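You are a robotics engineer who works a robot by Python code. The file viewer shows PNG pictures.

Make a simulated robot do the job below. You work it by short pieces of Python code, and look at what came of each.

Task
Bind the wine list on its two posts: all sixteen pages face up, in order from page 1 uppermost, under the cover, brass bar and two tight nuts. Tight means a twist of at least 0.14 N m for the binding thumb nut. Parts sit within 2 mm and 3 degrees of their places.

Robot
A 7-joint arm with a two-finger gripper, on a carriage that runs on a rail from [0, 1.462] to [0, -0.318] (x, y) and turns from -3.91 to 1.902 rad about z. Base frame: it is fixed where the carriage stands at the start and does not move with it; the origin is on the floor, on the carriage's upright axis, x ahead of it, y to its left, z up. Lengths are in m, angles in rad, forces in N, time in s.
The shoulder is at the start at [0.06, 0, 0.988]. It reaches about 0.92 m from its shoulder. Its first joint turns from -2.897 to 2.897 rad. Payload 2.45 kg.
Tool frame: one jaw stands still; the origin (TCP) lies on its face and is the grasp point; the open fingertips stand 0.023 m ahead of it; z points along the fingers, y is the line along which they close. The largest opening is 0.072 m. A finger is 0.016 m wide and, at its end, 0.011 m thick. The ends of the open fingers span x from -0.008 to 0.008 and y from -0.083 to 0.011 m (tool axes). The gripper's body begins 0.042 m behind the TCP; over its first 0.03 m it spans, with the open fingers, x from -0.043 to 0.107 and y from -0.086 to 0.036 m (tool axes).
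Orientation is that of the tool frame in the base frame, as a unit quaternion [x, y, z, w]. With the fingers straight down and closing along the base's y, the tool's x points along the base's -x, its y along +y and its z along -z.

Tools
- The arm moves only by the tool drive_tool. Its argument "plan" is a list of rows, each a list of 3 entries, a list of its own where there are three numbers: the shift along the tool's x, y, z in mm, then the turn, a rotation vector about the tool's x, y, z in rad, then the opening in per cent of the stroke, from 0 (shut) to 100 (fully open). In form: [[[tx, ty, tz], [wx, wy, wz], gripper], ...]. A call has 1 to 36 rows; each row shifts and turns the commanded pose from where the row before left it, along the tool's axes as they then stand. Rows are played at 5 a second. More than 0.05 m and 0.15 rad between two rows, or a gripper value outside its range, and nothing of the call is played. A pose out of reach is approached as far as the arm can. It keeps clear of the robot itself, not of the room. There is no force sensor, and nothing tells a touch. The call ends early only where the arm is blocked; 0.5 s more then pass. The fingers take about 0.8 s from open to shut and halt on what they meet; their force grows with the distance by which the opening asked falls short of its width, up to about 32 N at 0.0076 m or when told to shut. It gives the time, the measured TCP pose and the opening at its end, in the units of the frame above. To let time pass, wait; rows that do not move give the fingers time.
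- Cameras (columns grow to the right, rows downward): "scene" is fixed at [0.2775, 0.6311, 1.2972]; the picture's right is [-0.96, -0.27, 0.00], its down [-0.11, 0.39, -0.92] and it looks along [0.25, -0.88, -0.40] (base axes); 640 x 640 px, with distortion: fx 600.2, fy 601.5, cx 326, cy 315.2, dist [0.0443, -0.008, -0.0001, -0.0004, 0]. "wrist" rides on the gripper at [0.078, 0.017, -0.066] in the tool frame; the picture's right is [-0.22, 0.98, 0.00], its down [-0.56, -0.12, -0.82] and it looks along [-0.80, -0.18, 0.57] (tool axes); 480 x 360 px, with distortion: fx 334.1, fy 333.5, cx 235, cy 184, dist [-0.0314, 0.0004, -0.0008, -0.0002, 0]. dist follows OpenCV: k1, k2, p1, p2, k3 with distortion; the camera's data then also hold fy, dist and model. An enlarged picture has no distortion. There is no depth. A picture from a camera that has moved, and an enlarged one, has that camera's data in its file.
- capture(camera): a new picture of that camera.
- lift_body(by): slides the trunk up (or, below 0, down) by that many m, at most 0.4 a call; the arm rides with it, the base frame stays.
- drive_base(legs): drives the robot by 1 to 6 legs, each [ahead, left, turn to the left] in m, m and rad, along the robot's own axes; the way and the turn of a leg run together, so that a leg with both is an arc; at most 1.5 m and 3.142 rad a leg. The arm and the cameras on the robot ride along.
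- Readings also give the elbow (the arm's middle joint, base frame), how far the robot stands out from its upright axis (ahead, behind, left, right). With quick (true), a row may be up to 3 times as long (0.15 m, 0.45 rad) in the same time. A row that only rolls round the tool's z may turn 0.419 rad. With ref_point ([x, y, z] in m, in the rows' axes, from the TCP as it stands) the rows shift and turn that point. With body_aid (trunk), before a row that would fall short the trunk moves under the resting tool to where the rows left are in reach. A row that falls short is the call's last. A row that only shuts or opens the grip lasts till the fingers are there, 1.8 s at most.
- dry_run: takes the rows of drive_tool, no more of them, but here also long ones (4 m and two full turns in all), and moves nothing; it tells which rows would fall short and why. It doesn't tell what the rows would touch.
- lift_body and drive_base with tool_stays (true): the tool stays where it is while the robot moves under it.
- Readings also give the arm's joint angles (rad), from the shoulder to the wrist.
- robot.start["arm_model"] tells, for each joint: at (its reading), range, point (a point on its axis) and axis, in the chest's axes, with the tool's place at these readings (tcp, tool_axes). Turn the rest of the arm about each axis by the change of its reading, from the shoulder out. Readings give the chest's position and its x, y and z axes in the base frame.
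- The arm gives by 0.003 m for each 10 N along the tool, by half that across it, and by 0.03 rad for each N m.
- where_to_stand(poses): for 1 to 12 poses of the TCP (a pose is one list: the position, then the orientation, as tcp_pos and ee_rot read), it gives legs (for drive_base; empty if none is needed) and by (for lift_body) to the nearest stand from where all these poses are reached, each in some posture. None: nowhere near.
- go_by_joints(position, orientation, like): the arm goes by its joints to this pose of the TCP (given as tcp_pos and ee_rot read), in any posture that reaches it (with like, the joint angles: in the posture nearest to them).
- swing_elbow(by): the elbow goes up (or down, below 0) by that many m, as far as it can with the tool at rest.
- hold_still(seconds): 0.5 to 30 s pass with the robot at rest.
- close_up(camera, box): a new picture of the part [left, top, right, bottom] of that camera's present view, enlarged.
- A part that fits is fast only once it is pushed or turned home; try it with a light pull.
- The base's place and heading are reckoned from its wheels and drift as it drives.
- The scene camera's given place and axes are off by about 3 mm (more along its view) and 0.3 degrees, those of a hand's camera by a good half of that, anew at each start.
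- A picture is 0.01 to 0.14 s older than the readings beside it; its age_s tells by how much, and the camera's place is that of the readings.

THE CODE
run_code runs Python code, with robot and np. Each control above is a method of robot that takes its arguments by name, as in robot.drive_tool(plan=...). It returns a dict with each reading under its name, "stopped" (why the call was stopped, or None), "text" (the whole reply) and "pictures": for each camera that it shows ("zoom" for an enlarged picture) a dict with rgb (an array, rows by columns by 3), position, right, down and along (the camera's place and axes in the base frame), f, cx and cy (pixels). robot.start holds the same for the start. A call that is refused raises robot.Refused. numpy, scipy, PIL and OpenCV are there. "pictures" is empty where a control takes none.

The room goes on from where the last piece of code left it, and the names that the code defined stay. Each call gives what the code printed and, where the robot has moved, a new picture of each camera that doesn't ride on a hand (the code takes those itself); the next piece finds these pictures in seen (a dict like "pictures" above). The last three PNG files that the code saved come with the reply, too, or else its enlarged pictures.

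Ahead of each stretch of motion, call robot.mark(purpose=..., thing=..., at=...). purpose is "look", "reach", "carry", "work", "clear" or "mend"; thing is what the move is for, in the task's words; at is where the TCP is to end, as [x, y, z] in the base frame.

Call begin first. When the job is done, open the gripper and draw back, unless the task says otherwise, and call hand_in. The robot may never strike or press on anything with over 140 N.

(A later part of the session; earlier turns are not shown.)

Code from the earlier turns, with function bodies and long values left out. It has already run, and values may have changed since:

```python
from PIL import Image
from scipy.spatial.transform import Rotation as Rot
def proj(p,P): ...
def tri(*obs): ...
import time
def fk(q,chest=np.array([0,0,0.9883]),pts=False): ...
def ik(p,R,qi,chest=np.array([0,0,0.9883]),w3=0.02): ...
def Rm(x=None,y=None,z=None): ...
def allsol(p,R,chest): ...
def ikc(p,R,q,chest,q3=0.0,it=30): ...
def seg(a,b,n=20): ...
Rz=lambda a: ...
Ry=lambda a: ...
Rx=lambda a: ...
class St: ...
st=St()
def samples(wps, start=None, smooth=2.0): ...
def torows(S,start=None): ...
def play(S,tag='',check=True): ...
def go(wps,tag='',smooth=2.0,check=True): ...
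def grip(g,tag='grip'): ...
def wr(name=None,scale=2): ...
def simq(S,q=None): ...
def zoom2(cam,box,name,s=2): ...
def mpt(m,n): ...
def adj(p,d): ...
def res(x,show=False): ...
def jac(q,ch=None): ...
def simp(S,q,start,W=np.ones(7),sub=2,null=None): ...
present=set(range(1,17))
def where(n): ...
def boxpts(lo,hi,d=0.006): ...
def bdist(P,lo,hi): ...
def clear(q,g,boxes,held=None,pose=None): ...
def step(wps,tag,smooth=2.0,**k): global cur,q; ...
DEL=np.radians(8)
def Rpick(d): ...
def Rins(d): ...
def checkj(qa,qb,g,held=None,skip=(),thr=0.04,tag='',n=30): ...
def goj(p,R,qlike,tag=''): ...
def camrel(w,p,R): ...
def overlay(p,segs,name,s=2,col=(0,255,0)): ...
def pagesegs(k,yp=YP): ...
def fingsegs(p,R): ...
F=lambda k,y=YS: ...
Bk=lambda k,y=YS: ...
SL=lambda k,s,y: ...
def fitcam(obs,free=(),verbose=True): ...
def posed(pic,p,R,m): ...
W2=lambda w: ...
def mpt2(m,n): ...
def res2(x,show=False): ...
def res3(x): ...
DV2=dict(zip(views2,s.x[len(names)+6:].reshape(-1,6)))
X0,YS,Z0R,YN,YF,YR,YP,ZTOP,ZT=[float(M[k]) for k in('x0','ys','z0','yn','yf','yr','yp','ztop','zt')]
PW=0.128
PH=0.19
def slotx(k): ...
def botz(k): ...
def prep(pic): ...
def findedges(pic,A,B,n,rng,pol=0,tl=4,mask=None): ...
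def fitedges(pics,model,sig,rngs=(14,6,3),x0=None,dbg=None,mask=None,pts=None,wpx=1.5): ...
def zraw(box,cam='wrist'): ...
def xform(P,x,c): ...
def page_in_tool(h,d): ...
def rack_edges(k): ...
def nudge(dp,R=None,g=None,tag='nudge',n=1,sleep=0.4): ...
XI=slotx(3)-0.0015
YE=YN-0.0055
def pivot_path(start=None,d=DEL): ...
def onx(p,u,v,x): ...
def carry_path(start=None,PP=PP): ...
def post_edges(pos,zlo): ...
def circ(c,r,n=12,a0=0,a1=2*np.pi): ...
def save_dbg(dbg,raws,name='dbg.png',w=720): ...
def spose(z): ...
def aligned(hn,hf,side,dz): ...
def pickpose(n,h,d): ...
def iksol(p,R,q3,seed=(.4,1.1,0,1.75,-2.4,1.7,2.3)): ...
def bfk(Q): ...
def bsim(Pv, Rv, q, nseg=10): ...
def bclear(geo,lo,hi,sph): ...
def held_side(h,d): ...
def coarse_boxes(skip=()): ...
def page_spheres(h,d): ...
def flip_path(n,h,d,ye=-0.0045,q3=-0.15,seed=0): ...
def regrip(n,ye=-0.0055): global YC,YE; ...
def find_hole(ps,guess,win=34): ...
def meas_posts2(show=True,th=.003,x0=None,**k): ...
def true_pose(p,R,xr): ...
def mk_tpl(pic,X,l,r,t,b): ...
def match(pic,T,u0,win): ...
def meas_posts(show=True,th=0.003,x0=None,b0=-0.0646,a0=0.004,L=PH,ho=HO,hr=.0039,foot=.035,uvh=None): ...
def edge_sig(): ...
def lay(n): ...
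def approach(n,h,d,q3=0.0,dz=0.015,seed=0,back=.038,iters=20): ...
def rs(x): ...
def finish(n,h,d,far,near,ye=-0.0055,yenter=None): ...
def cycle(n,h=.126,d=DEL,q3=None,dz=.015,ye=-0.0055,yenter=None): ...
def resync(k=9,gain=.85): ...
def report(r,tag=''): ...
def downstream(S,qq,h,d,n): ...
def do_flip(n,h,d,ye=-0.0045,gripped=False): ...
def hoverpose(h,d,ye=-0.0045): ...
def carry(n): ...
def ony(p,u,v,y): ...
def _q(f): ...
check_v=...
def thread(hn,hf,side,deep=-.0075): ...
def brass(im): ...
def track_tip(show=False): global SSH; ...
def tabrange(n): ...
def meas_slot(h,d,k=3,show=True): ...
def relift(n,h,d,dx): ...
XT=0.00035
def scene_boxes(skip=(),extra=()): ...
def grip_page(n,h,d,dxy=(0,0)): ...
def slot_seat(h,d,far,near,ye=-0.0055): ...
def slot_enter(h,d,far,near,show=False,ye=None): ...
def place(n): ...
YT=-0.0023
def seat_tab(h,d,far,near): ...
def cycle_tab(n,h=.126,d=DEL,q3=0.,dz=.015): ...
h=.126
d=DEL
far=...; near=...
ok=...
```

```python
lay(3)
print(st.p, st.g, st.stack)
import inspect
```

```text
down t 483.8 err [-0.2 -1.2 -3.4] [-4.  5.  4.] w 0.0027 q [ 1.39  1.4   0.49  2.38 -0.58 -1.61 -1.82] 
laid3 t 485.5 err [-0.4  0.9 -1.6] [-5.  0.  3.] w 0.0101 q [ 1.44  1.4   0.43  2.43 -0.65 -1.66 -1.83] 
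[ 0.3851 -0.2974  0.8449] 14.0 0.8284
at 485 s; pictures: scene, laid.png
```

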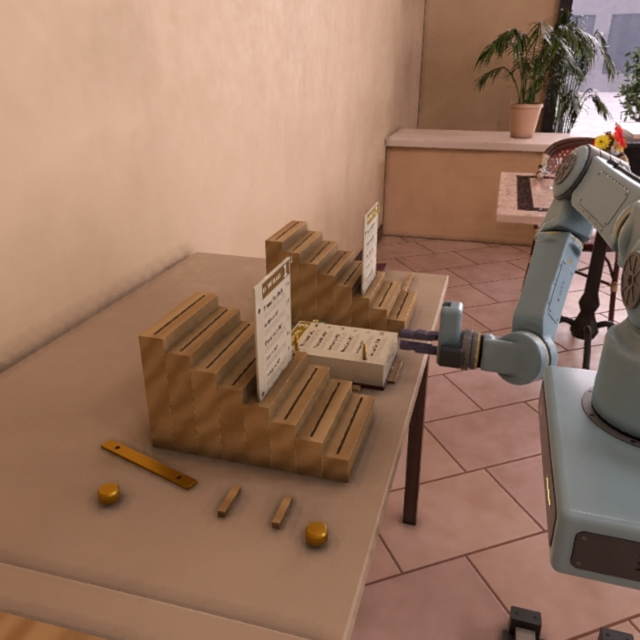

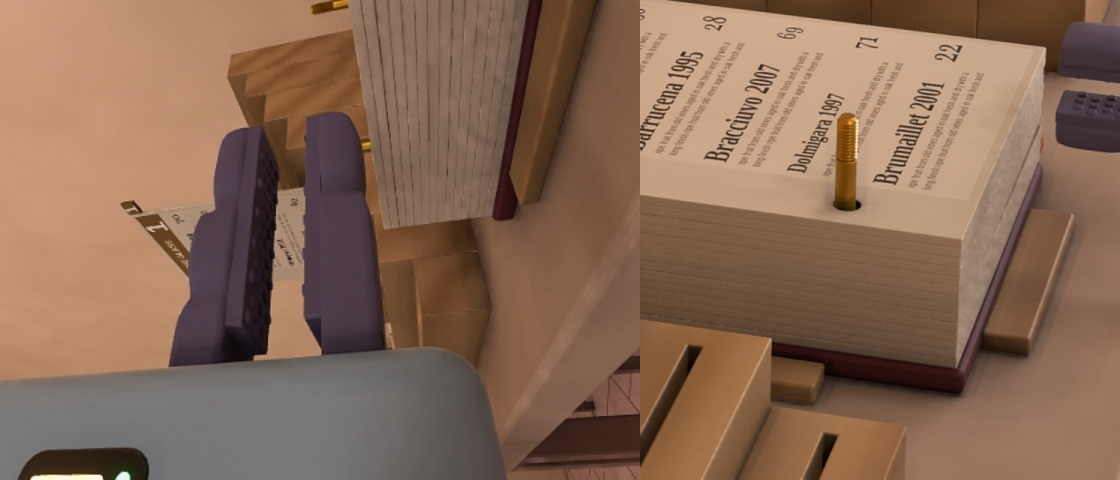

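```python
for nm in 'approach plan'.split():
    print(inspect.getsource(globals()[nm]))
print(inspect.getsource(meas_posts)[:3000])
src=inspect.getsource(thread).replace("[255:285,209:255]","[250:290,200:275]")
exec(src)
print(present)
```

```text
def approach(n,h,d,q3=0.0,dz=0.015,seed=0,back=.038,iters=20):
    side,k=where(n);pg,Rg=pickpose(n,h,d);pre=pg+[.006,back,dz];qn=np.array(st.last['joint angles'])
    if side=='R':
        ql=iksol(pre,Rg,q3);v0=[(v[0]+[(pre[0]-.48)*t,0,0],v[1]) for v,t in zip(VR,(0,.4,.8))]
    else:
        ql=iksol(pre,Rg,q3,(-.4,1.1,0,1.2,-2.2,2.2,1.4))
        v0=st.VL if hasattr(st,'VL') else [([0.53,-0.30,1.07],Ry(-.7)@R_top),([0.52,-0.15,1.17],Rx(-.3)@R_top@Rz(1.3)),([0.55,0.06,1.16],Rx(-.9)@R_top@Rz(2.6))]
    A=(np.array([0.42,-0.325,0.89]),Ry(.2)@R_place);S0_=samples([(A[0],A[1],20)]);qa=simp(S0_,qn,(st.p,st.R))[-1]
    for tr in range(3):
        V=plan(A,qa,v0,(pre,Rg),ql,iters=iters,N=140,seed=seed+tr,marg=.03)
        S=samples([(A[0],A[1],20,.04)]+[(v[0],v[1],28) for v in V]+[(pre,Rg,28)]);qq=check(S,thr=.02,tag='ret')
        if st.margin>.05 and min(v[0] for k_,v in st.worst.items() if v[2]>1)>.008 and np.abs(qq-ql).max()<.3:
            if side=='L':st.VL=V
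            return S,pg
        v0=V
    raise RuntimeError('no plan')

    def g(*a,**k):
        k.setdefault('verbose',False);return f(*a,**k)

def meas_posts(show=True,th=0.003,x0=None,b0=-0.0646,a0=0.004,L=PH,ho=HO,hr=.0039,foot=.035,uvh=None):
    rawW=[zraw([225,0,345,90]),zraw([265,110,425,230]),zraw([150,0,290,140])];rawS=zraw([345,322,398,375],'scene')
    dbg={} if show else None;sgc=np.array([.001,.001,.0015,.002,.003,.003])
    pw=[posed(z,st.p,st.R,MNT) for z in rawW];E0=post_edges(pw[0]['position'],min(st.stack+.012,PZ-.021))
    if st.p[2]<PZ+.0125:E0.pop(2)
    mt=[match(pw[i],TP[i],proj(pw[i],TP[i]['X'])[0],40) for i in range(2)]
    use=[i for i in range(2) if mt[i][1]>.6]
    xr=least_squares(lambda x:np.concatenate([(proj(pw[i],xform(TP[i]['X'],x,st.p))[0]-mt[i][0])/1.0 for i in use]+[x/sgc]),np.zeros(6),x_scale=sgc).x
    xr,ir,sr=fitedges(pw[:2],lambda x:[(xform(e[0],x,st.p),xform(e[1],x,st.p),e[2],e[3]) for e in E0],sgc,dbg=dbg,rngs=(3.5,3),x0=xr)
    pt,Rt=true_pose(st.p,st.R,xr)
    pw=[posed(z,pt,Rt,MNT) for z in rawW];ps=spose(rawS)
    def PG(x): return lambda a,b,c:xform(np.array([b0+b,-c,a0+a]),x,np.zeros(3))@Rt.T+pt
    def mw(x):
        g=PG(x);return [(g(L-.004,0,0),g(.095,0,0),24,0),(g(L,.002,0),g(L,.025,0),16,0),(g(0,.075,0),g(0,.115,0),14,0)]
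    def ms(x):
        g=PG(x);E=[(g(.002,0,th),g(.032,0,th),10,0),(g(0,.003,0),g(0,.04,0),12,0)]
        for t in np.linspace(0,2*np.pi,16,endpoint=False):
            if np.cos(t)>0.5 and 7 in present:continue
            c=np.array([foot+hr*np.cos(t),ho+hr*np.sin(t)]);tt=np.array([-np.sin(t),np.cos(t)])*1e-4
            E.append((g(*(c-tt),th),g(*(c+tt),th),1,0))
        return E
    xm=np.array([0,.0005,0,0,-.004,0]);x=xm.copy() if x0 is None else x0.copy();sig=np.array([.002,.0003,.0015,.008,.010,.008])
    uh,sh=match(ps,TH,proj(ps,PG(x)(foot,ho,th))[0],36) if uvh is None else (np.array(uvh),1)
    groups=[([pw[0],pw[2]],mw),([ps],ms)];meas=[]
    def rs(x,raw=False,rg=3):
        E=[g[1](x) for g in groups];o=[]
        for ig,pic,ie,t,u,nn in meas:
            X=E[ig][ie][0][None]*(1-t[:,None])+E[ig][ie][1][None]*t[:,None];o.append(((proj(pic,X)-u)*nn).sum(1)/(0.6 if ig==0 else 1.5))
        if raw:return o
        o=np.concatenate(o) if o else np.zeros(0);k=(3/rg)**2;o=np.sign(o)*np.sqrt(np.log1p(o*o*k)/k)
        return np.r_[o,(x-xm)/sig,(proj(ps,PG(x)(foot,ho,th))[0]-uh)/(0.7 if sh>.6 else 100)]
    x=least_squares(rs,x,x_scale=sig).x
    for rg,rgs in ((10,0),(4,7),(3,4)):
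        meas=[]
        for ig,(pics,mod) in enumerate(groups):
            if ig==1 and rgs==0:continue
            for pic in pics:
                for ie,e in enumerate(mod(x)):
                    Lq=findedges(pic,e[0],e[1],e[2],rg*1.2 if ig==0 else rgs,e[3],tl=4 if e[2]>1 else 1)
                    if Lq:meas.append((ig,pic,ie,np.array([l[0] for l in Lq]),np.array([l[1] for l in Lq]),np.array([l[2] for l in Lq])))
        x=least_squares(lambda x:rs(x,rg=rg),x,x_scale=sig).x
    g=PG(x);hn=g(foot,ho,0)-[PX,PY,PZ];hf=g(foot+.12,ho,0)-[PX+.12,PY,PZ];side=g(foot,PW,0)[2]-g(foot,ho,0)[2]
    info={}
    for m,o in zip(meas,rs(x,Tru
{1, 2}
at 485 s; pictures: none, as the robot has not moved
```

```python
h=.126;d=DEL;resync(gain=.5)
n=2;st.n=n;st.xp=np.array([0,0,.0008,-.005,-.002,.001])
S2,pg=approach(n,h,d,q3=0.,dz=.035,iters=14)
qq=check_v(S2,thr=.02,tag='ret')
pg,Rg=pickpose(n,h,d)
Sg=samples([(pg+[.005,.002,.014],Rg,28,.025),(pg+[.0003,0,0],Rg,20,.008)],start=S2[-1],smooth=1.5)
check_v(Sg,q=qq,start=S2[-1],skip=(n,),thr=.015,tag='in');print(pg,len(S2))
```

```text
resync [ 0.2 -0.7 -1.2] [-3.7  0.3  1.7]
ret 31 rows q [ 0.3   0.96 -0.02  1.89 -2.54  1.95  2.23] lim j4 0.10 |j6|min 0.01 vmax 0.28 {'fix': (15, 'p2', 30), 'mov': (18, 'p2', 30)}
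in 6 rows q [ 0.37  1.04 -0.04  1.83 -2.59  1.92  2.29] lim j5 0.27 |j6|min 1.92 vmax 0.03 {}
[ 0.5139 -0.4583  0.9519] 31
at 485 s; pictures: none, as the robot has not moved
```

```python
robot.mark(purpose='reach',thing='page %d'%n,at=[float(a) for a in pg])
play(S2,'prepick2')
wr('w.png')
far,near=do_flip(n,h,d,YT)
```

```text
prepick2 t 492.0 err [-0.6  0.2 -0.5] [-5.  1. -3.] w 0.0201 q [ 0.29  0.96 -0.03  1.89 -2.54  1.95  2.24] 
in 6 rows q [ 0.36  1.05 -0.05  1.83 -2.58  1.91  2.29] lim j5 0.28 |j6|min 1.91 vmax 0.03 {}
grip2 t 493.9 err [ 0.3 -0.2 -1. ] [-0.  4. -4.] w 0.0026 q [ 0.36  1.05 -0.05  1.83 -2.58  1.9   2.3 ] 
hover2 t 501.2 err [ 1.6 -0.3  1. ] [-4. -6. -1.] w 0.0026 q [ 0.26  0.96 -0.18  1.75 -2.14  1.32 -0.76] 
page [ -3.3   0.3   0.1  -2.5 -15.8  -3.5] {0: (13, 0.9, 0.5), 1: (16, 0.1, 0.1), 2: (12, -0.1, 0.0), 3: (6, 0.3, 0.1), 5: (6, 0.4, 0.0)} rack [-2.4  2.  -0.4 -0.1 -1.   0.3]
far corner mm [ 1.   -1.44  3.18] near [ 1.04 -1.74 11.91]
at 501 s; pictures: scene, w.png, dbg.png
```

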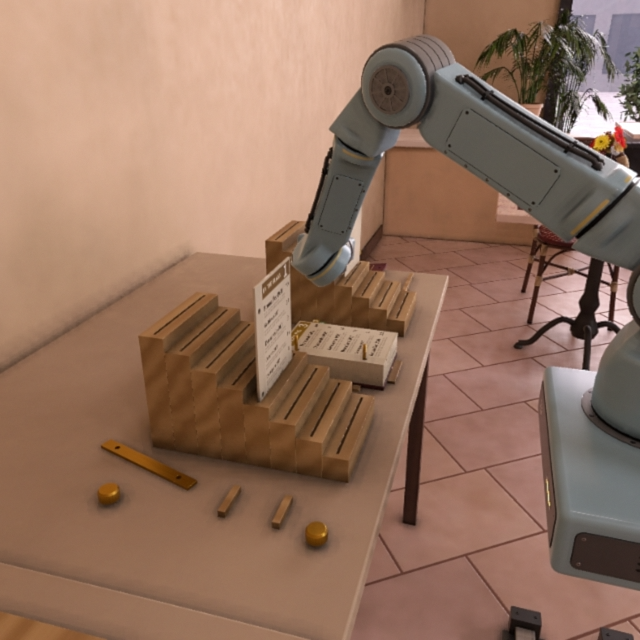

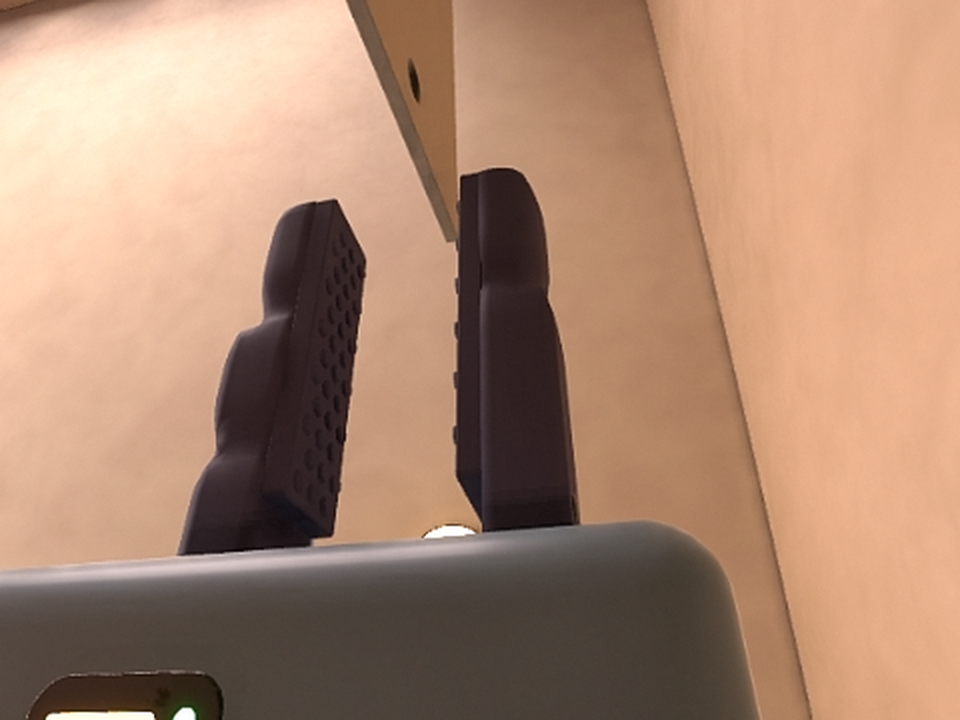

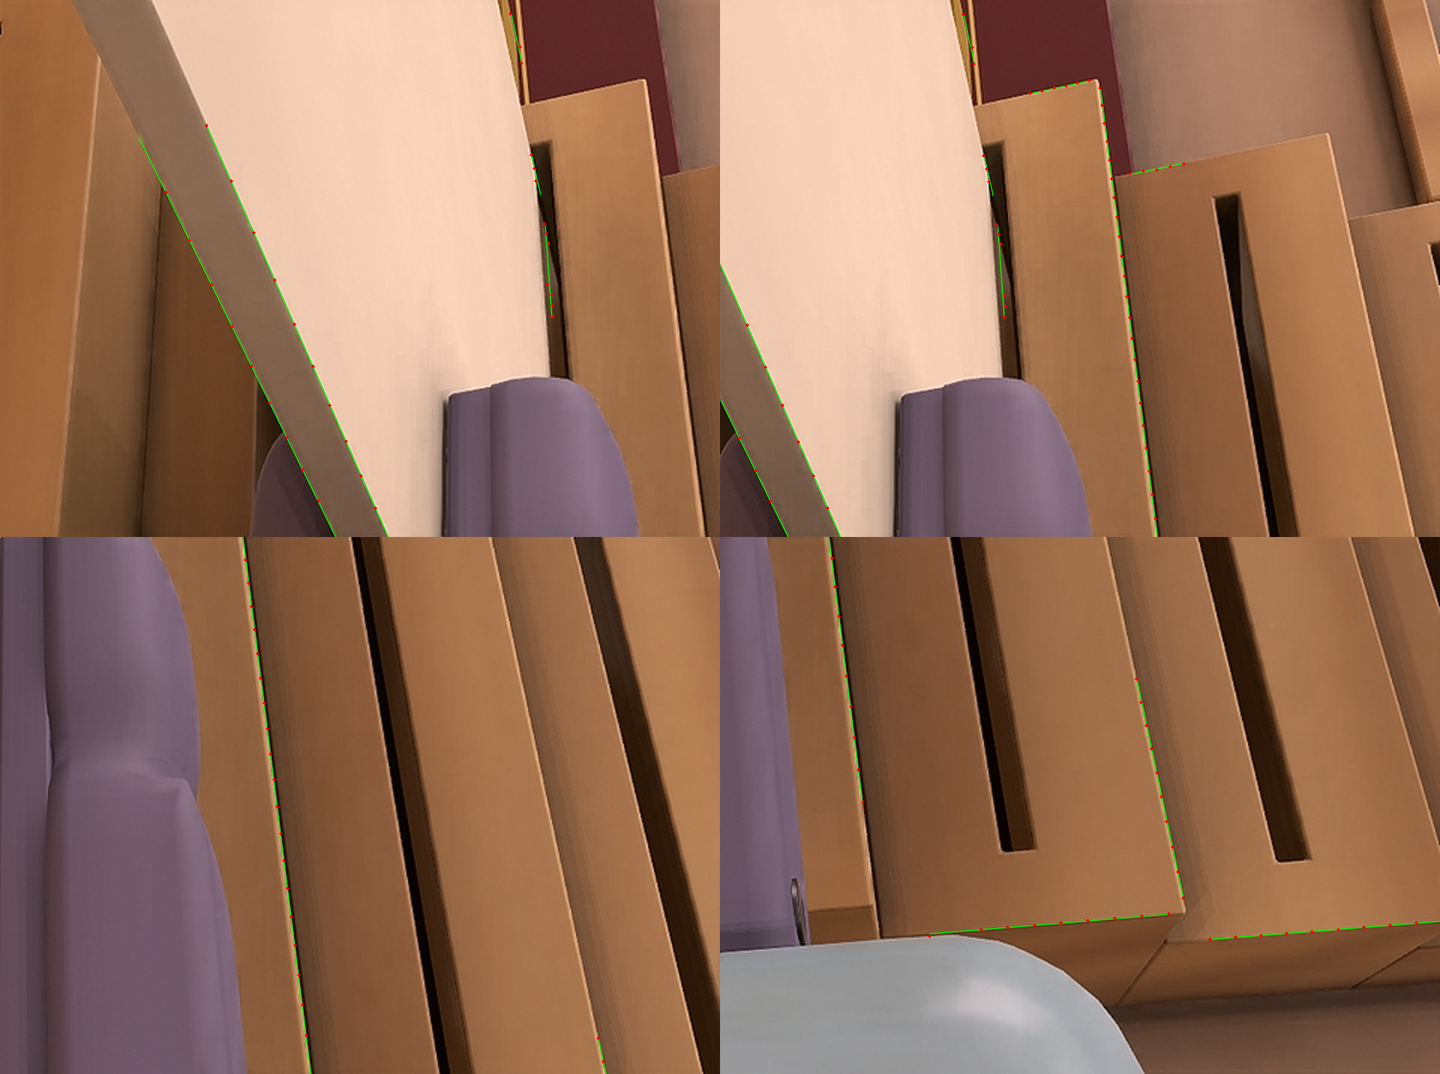

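```python
for x0 in ([0,0,.0008,-.005,-.002,.001],[0.001,0,.0008,-.002,.004,.001],[0,.0003,0,-.002,-.002,-.003],[0.002,.0003,0,-.002,.0,-.003]):
    st.xp=np.array(x0);far,near=meas_slot(h,d)
z=zoom2('wrist',[215,0,295,90],'z.png')
```

```text
page [ -3.3   0.3   0.1  -2.5 -15.7  -3.5] {0: (13, 0.8, 0.4), 1: (16, 0.1, 0.1), 2: (12, -0.1, 0.0), 3: (6, 0.3, 0.1), 5: (6, 0.4, 0.0)} rack [-2.4  2.  -0.4 -0.1 -1.   0.3]
far corner mm [ 1.   -1.45  3.21] near [ 1.05 -1.75 11.93]
page [-0.1  0.1  0.3 -4.5 -1.9  2.3] {0: (20, -0.0, 0.1), 1: (17, 0.0, 0.0), 2: (16, -0.0, 0.0), 3: (8, 0.0, 0.1)} rack [-2.4  2.  -0.4 -0.1 -1.   0.3]
far corner mm [ 1.24 -3.24  8.01] near [ 1.63 -3.43 14.96]
page [ -3.3   0.3   0.1  -2.9 -15.4  -3.1] {0: (13, 0.6, 0.5), 1: (16, 0.1, 0.0), 2: (12, -0.1, 0.0), 3: (6, 0.4, 0.1), 5: (8, 0.0, 0.7)} rack [-2.4  2.  -0.4 -0.1 -1.   0.3]
far corner mm [ 0.98 -1.48  3.22] near [ 1.08 -1.78 11.9 ]
page [-0.2  0.1  0.3 -4.1 -2.5  1.9] {0: (20, -0.0, 0.1), 1: (17, 0.0, 0.0), 2: (15, -0.0, 0.0), 3: (8, -0.1, 0.1), 5: (2, 0.4, 0.0)} rack [-2.4  2.  -0.4 -0.1 -1.   0.3]
far corner mm [ 1.26 -3.16  7.89] near [ 1.6  -3.35 14.92]
at 501 s; pictures: dbg.png, z.png
```

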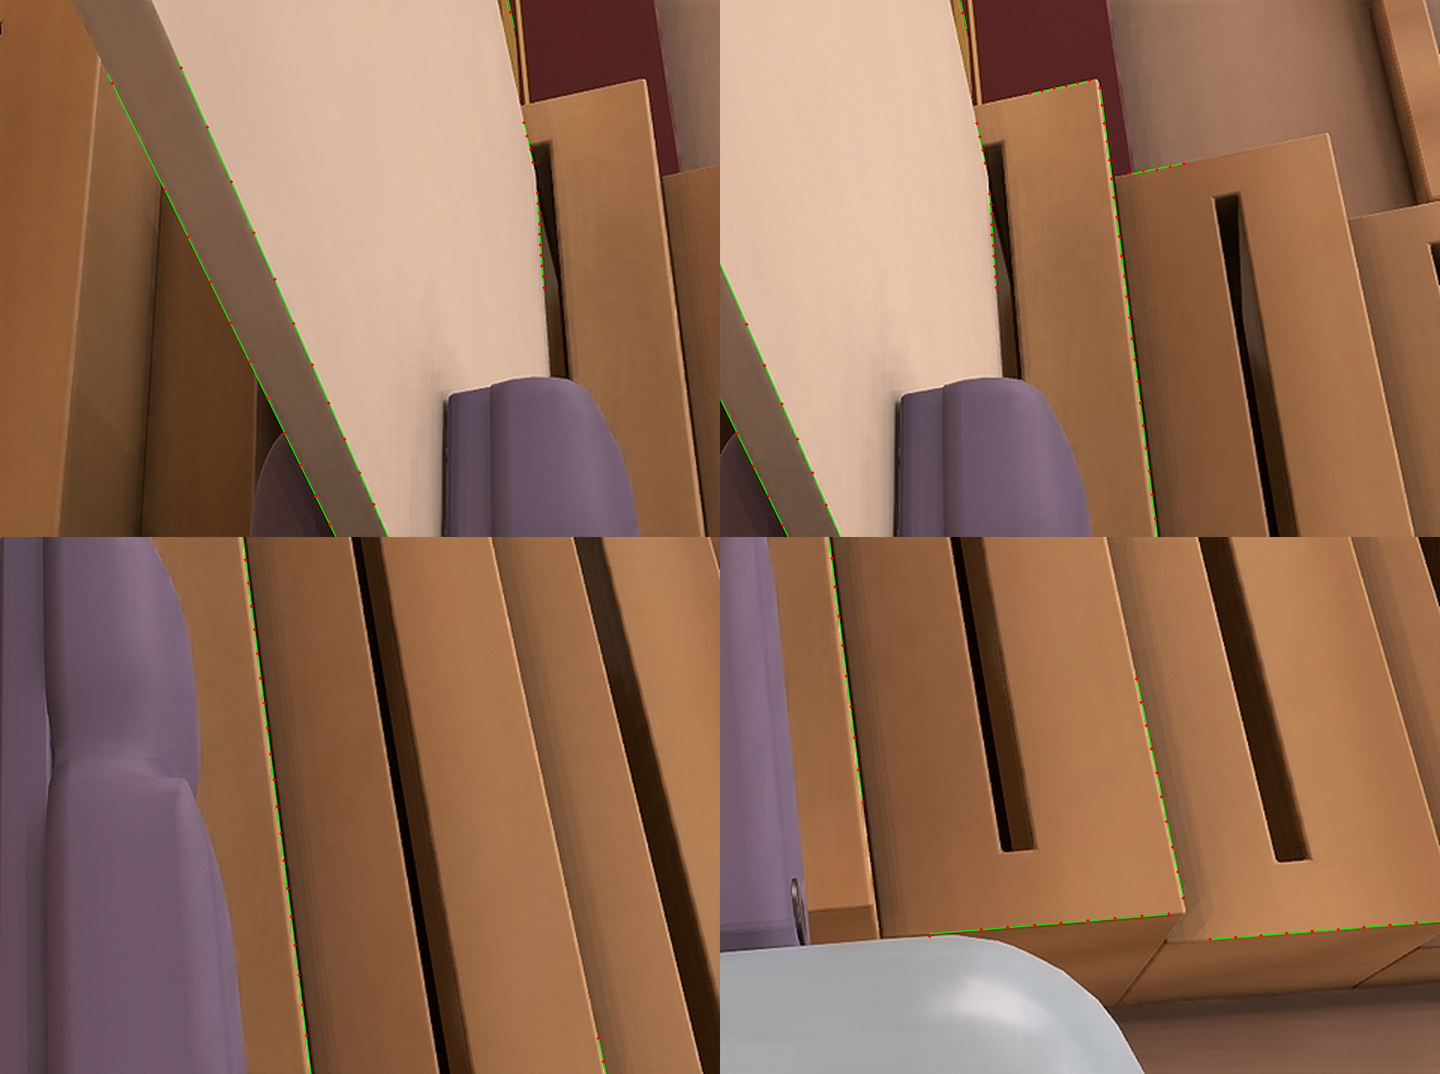

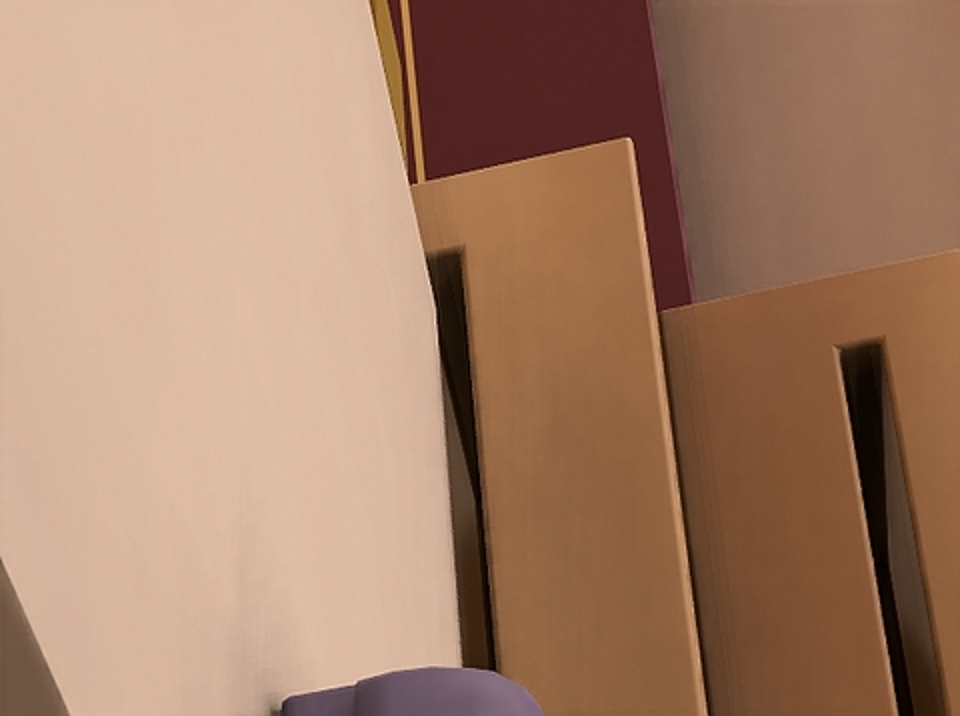

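```python
st.xp=np.array([0.001,0,.0008,-.002,.004,.001]);far,near=meas_slot(h,d,show=False);st.xp=st.xp_last.copy()
_fe=fitedges
src=inspect.getsource(meas_slot).replace("rngs=(11,5,3))","rngs=st.rg)");st.rg=(4,3)
meas_slot_old=meas_slot;exec(src)
far,near=meas_slot(h,d,show=False)
ok,far,near=slot_enter(h,d,far,near,ye=YT)
```

```text
far corner mm [ 1.25 -3.2   7.95] near [ 1.61 -3.39 14.95]
far corner mm [ 1.27 -3.14  7.84] near [ 1.58 -3.34 14.92]
shift t 502.1 err [ 0.3 -1.1 -0.7] [-8.  2.  0.] w 0.0026 q [ 0.25  0.97 -0.18  1.75 -2.14  1.32 -0.76] 
far corner mm [-0.32 -2.38  3.25] near [-0.03 -2.58 10.31]
dip t 503.1 err [ 0.7 -0.1 -0.3] [-6. -0. -0.] w 0.0026 q [ 0.25  0.98 -0.18  1.75 -2.14  1.32 -0.75] 
page [ 0.2  0.1  0.3 -3.3 -0.6  2.1] {0: (20, -0.0, 0.2), 1: (18, 0.0, 0.1), 2: (16, -0.0, 0.0), 3: (8, -0.2, 0.1), 5: (2, 0.4, 0.0)} rack [-1.5  1.4 -0.8 -0.9 -3.8  0.2]
far corner mm [ 0.04 -1.45 -2.71] near [ 0.3  -1.64  4.18]
entered True
at 503 s; pictures: scene, dbg.png
```

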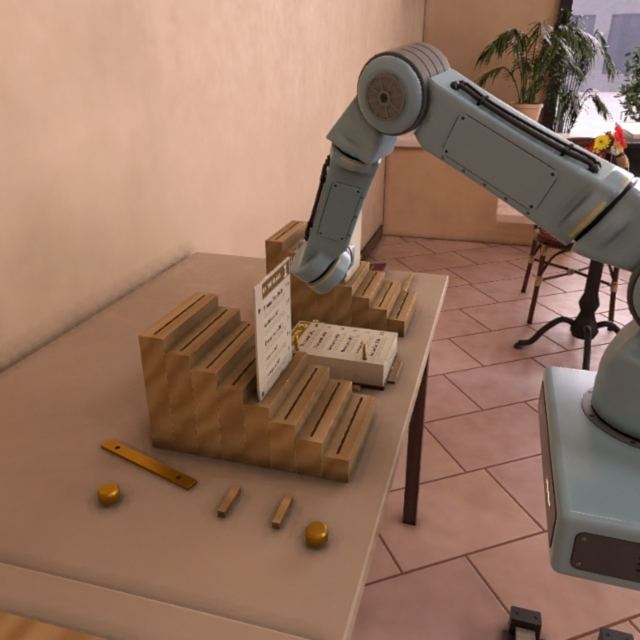

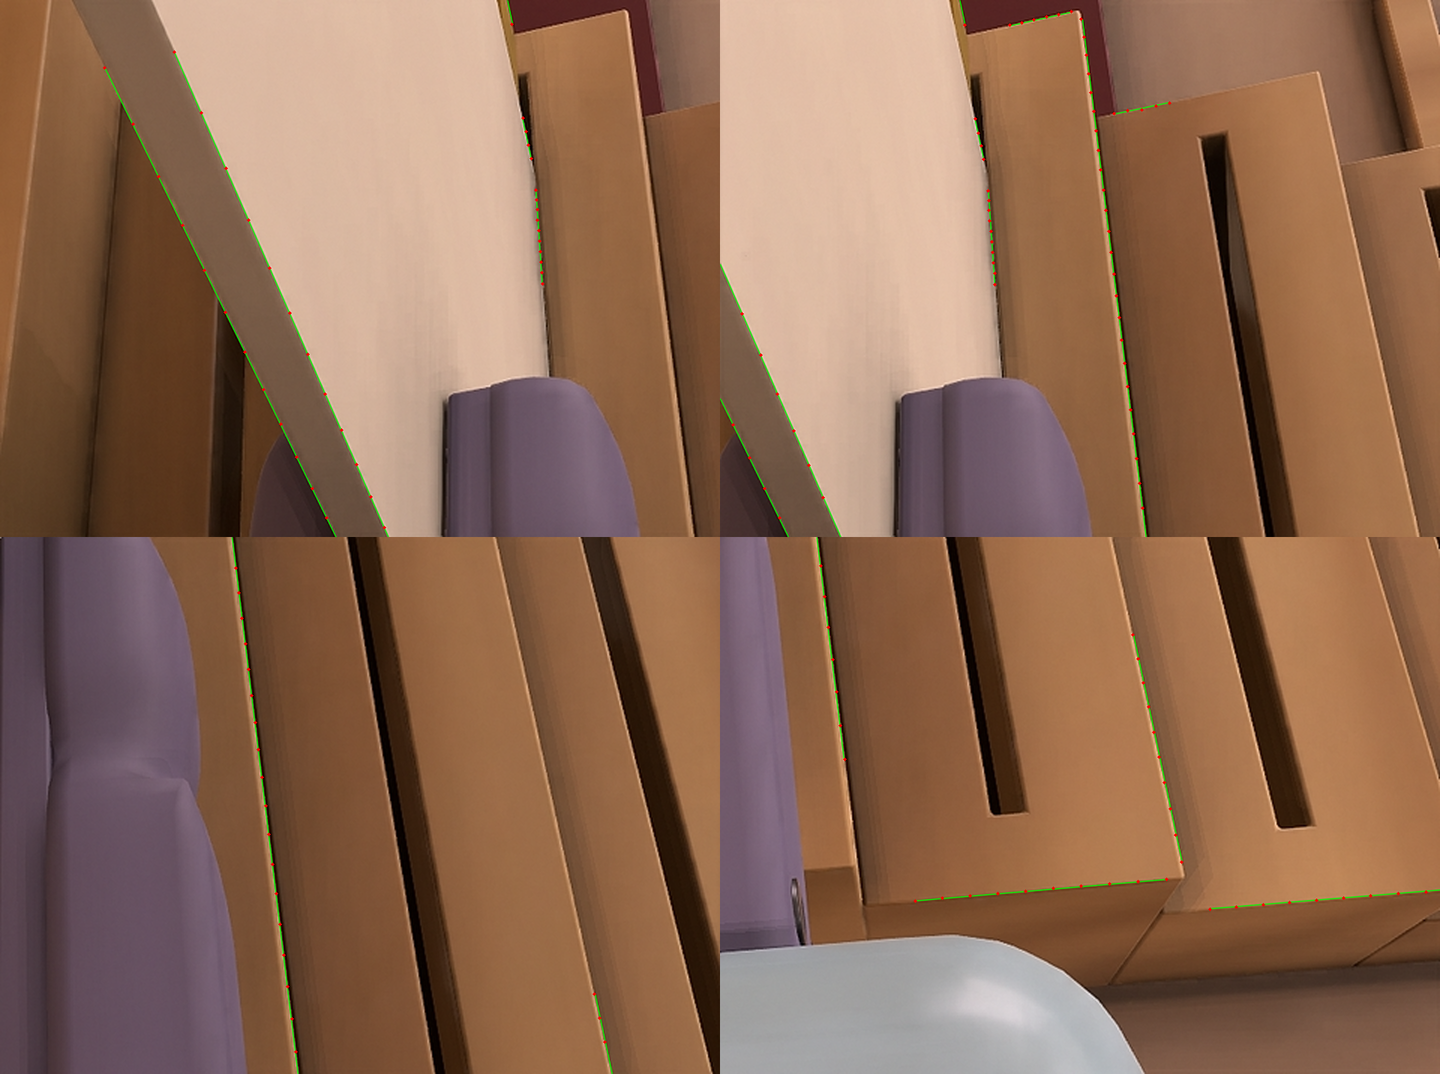

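```python
ok=seat_tab(h,d,far,near);print(ok)
if ok:
    regrip(n,YT+.001);carry(n);print(place(n))
```

```text
level t 504.3 err [-0.1 -0.4  5.5] [-2. -6. -4.] w 0.0026 q [ 0.22  1.01 -0.21  1.75 -2.17  1.36 -0.72] 
page [-0.5  0.   0.4 -4.7 -4.6  4.7] {0: (20, 0.0, 0.1), 1: (17, 0.1, 0.0), 2: (16, -0.1, 0.0), 3: (8, 0.1, 0.0), 5: (3, -0.2, 0.1)} rack [-1.4  0.8 -5.2  1.2 -5.7  0.5]
far corner mm [-0.03 -1.56 -1.14] near [ 0.46 -1.56 -0.89]
level check
False
at 504 s; pictures: scene, dbg.png
```

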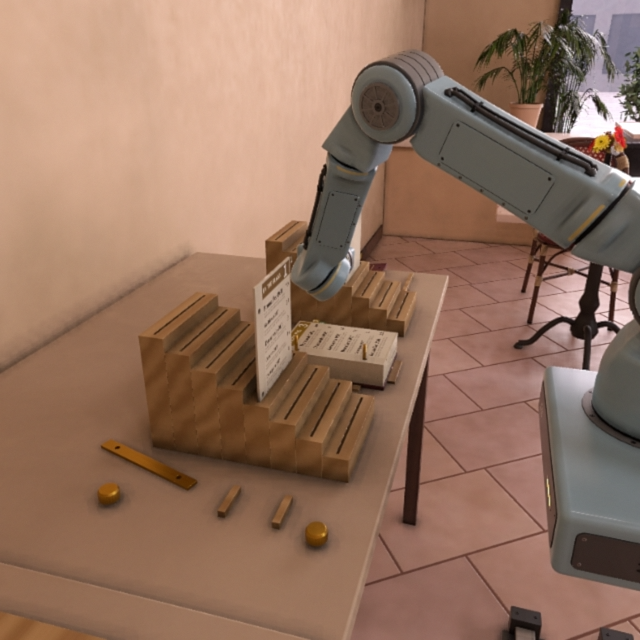

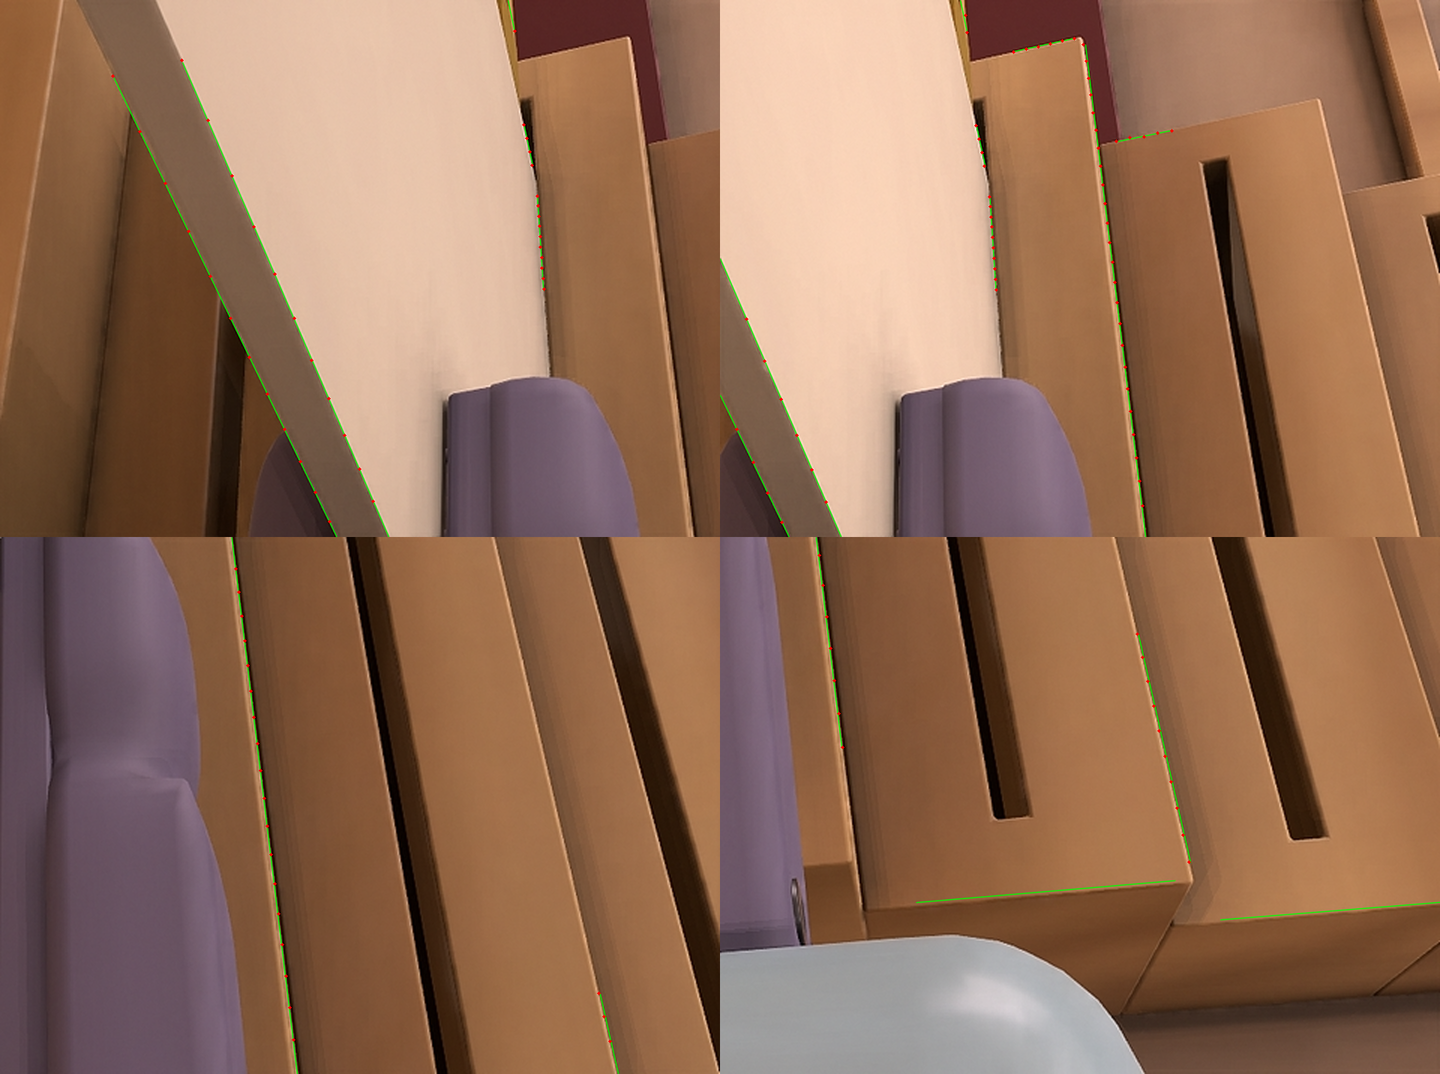

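```python
z1=zoom2('wrist',[240,0,310,100],'z1.png')
z2=zoom2('scene',[300,240,400,340],'z2.png',s=1)
z3=zoom2('wrist',[200,150,380,290],'z3.png')
print(st.p, st.last['tcp_pos'])
for l in st.log[-14:]: print(l[0],np.round((np.array(l[3])-l[1])*1000,1))
```

```text
[ 0.5461 -0.4571  0.9339] [0.546, -0.4575, 0.9394]
dip [ 0.6 -0.8 -0.6]
level [ 0.4 -0.9 -0.9]
seat [ 1.6 -1.6 -0.7]
foot3 [ 0.3 -0.  -0.4]
overposts3 [-0.2 -0.9 -1.7]
thread [ 0.1 -1.2 -0.5]
down [-0.2 -1.2 -3.4]
laid3 [-0.4  0.9 -1.6]
prepick2 [-0.6  0.2 -0.5]
grip2 [ 0.3 -0.2 -1. ]
hover2 [ 1.6 -0.3  1. ]
shift [ 0.3 -1.1 -0.7]
dip [ 0.7 -0.1 -0.3]
level [-0.1 -0.4  5.5]
at 504 s; pictures: z1.png, z2.png, z3.png
```

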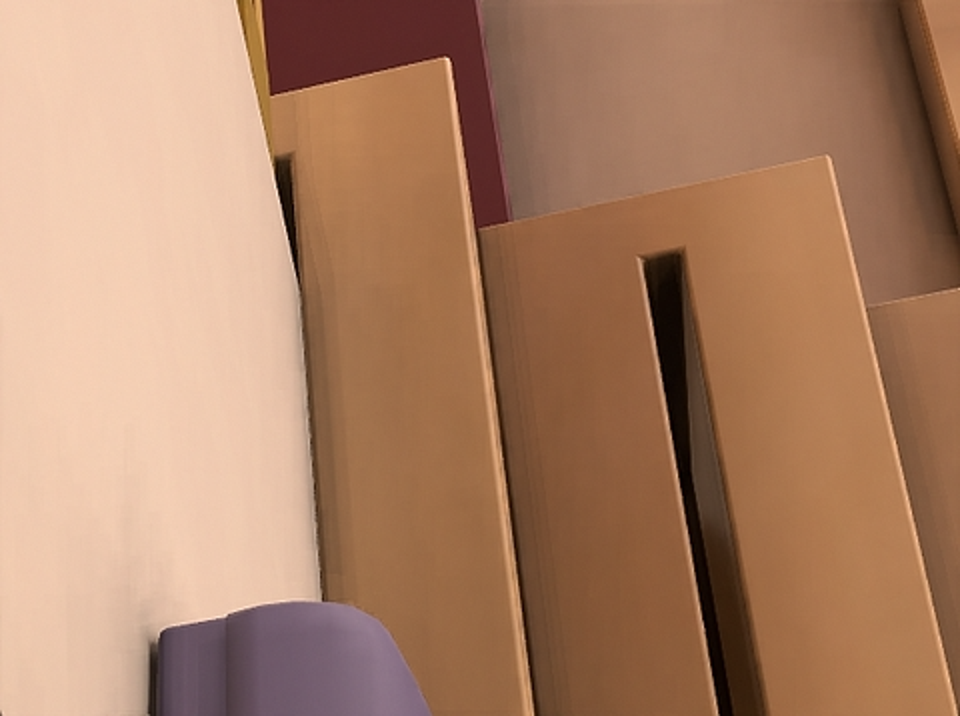

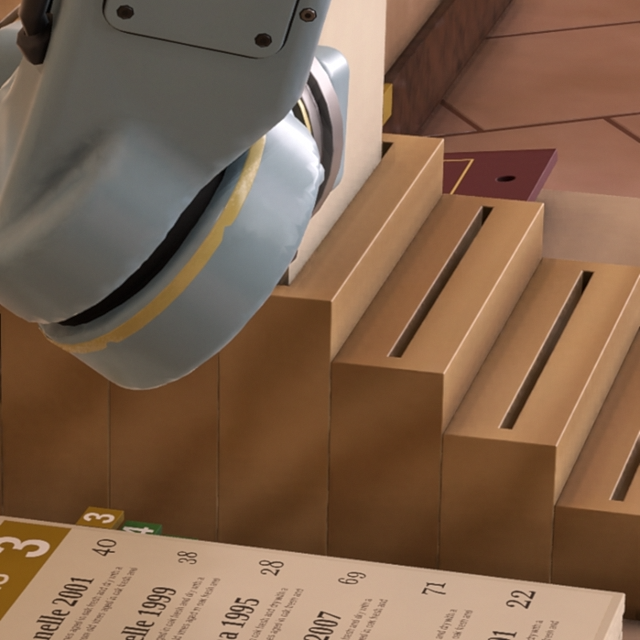

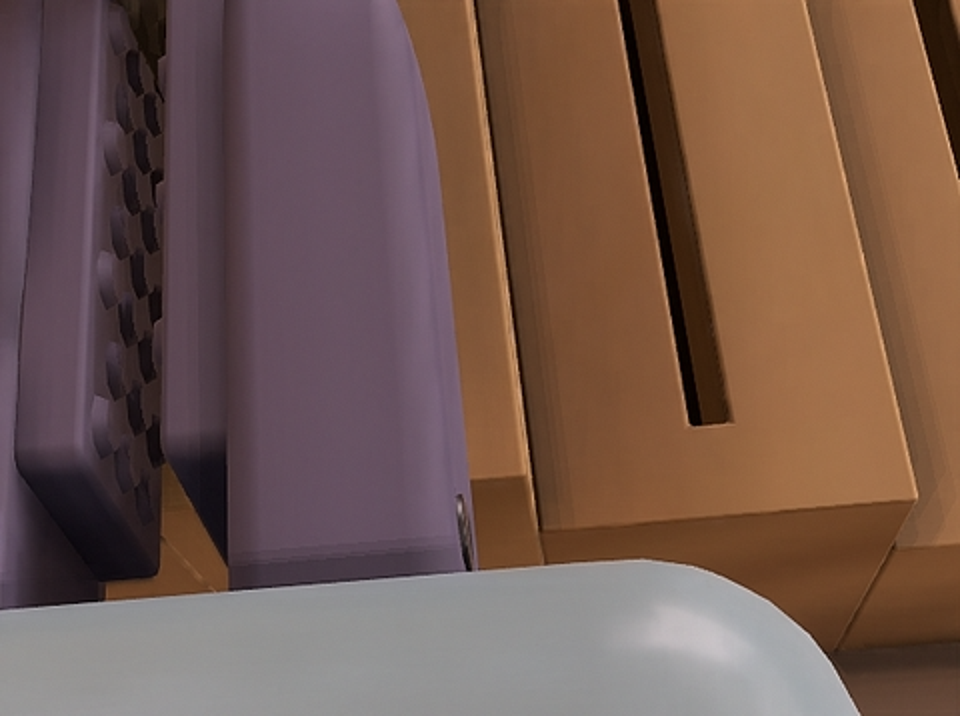

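```python
z2=zraw([320,255,380,315],'scene');print(z2['rgb'].shape,z2['f'])
Sx=spose(z2)
Sx=adj(z2,DV2['S'])
k=3;zt=Z0R+.06
segs=[([slotx(3)-.002,YN,zt],[slotx(3)+.002,YN,zt]),([slotx(3)-.002,YN,zt],[slotx(3)-.002,YF,zt]),([slotx(2)-.002,YN,zt-.02],[slotx(2)+.002,YN,zt-.02]),([slotx(2)-.002,YN,zt-.02],[slotx(2)-.002,YF,zt-.02])]
U=proj(Sx,[slotx(3),YN,zt])[0];print(U)
c=z2['rgb'][int(U[1])-60:int(U[1])+40,int(U[0])-50:int(U[0])+50]
Image.fromarray(c).resize((900,900),Image.BICUBIC).save('z2.png')
overlay(Sx,segs,'z1.png',s=2)
```

```text
(640, 640, 3) 6405.9
[260.1452 315.3451]
at 504 s; pictures: z2.png, z1.png
```

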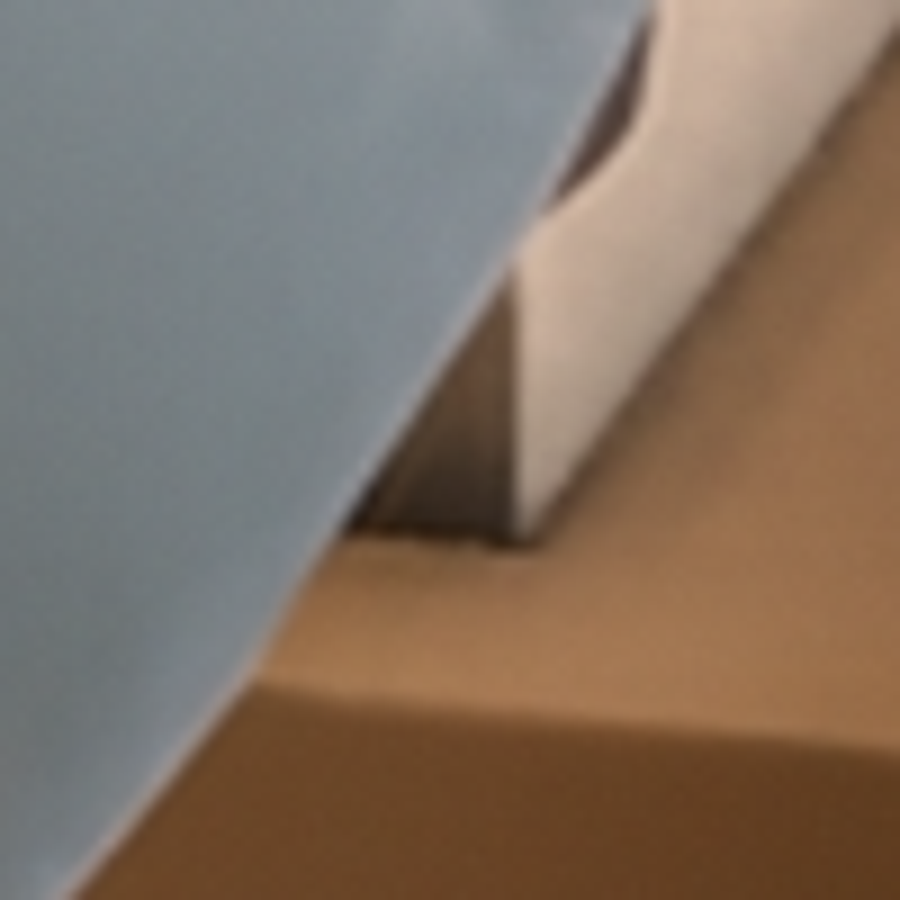

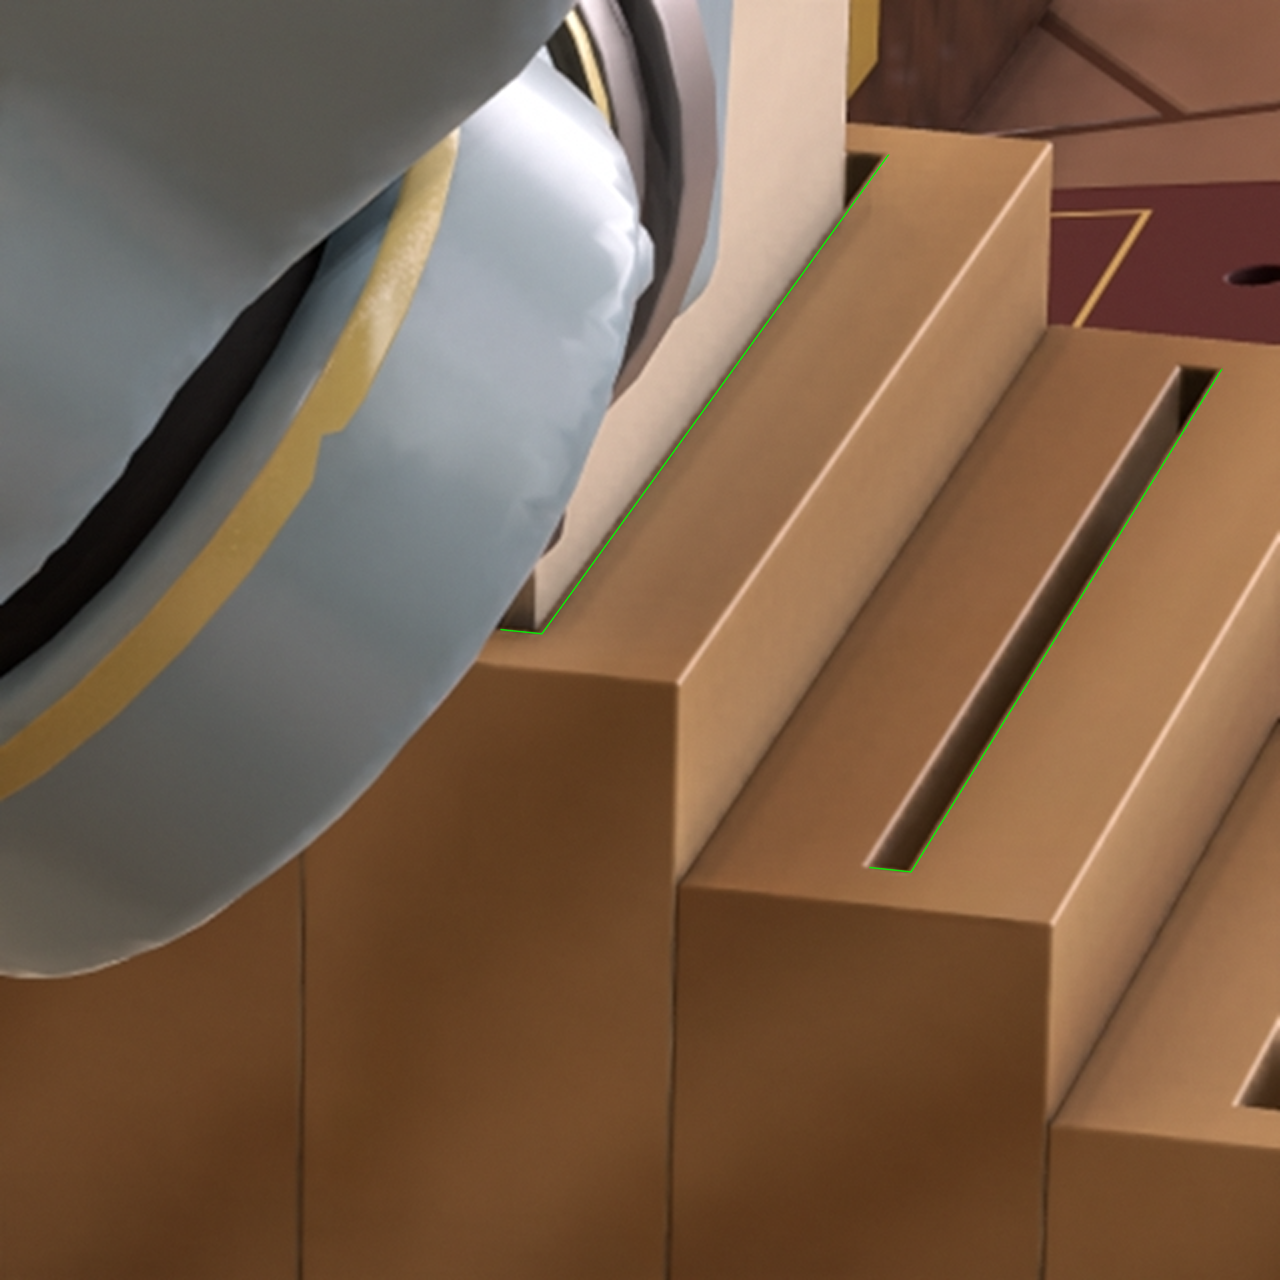

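```python
q=np.array(st.last['joint angles']);print(clear(q,4,scene_boxes()))
print(st.last['text'])
r=robot.capture(camera='wrist');print(r['text'][:1500])
```

```text
{'fix': (np.float64(0.03652290296470611), 'rackR4'), 'mov': (np.float64(0.031583731089142676), 'rackR4'), 'body': (np.float64(0.03235613135369861), 'rackR6'), 'cam': (np.float64(0.10720398766694351), 'rackR5'), 'ring': (np.float64(0.06764646642871372), 'rackR4'), 'upper': (np.float64(0.18349526628007665), 'p1'), 'elbow': (np.float64(0.17128361969350506), 'p1'), 'fore': (np.float64(0.058798223964243716), 'p1'), 'wrist': (np.float64(0.05525200210565348), 'post1')}
time_s: 504.3
tcp_pos: [0.546, -0.4575, 0.9394]
ee_rot: [-0.531, 0.535, -0.466, -0.464]
gripper_width: 0.0026
joint angles: [0.225, 1.011, -0.211, 1.747, -2.166, 1.365, -0.723]
elbow: [0.4141, -0.1771, 1.2433]
joints allow a turn about the tool's z of: [4.189, -2.443]
trunk travel left (down, up): [-0.542, 0.048]
robot x, y, heading: [0.0005, -0.0893, 0.002]
stands out: [0.624, 0.228, 1.761, 0.439]
chest position: [0.0004, -0.0862, 1.0598]
chest axes: [[1.0, 0.0001, 0.0008], [-0.0001, 1.0, -0.0006], [-0.0008, 0.0006, 1.0]]
taken
at 504 s; pictures: none, as the robot has not moved
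```

```python
robot.mark(purpose='mend',thing='page 2',at=[XI,YE,botz(3)+PH-h])
t_=.04;p0=st.p.copy()
S=samples([(p0+[-.0002,-.0008-(PH-h)*t_,.0088],Rx(t_)@st.R,0,.003,.02)],smooth=1.0)
play(S,'ease',check=False);time.sleep(.3)
far,near=meas_slot(h,d)
z2=zraw([320,255,380,315],'scene');Image.fromarray(z2['rgb'][255:355,210:310]).resize((700,700),Image.BICUBIC).save('z2.png')
```

```text
ease t 505.6 err [ 0.9 -0.1  0.1] [-4.  4. -4.] w 0.0026 q [ 0.25  0.98 -0.18  1.75 -2.15  1.34 -0.76] 
page [-0.8  0.2  0.5 -3.1 -7.2  3.2] {0: (20, -0.0, 0.2), 1: (15, 0.1, 0.2), 2: (12, -0.0, 0.1), 3: (8, -0.2, 0.0), 5: (4, 0.4, 0.0)} rack [-1.6  1.8 -0.5 -2.  -4.4  0.4]
far corner mm [ 0.04 -2.9  -3.15] near [ 0.32 -3.04  2.96]
at 506 s; pictures: scene, dbg.png, z2.png
```

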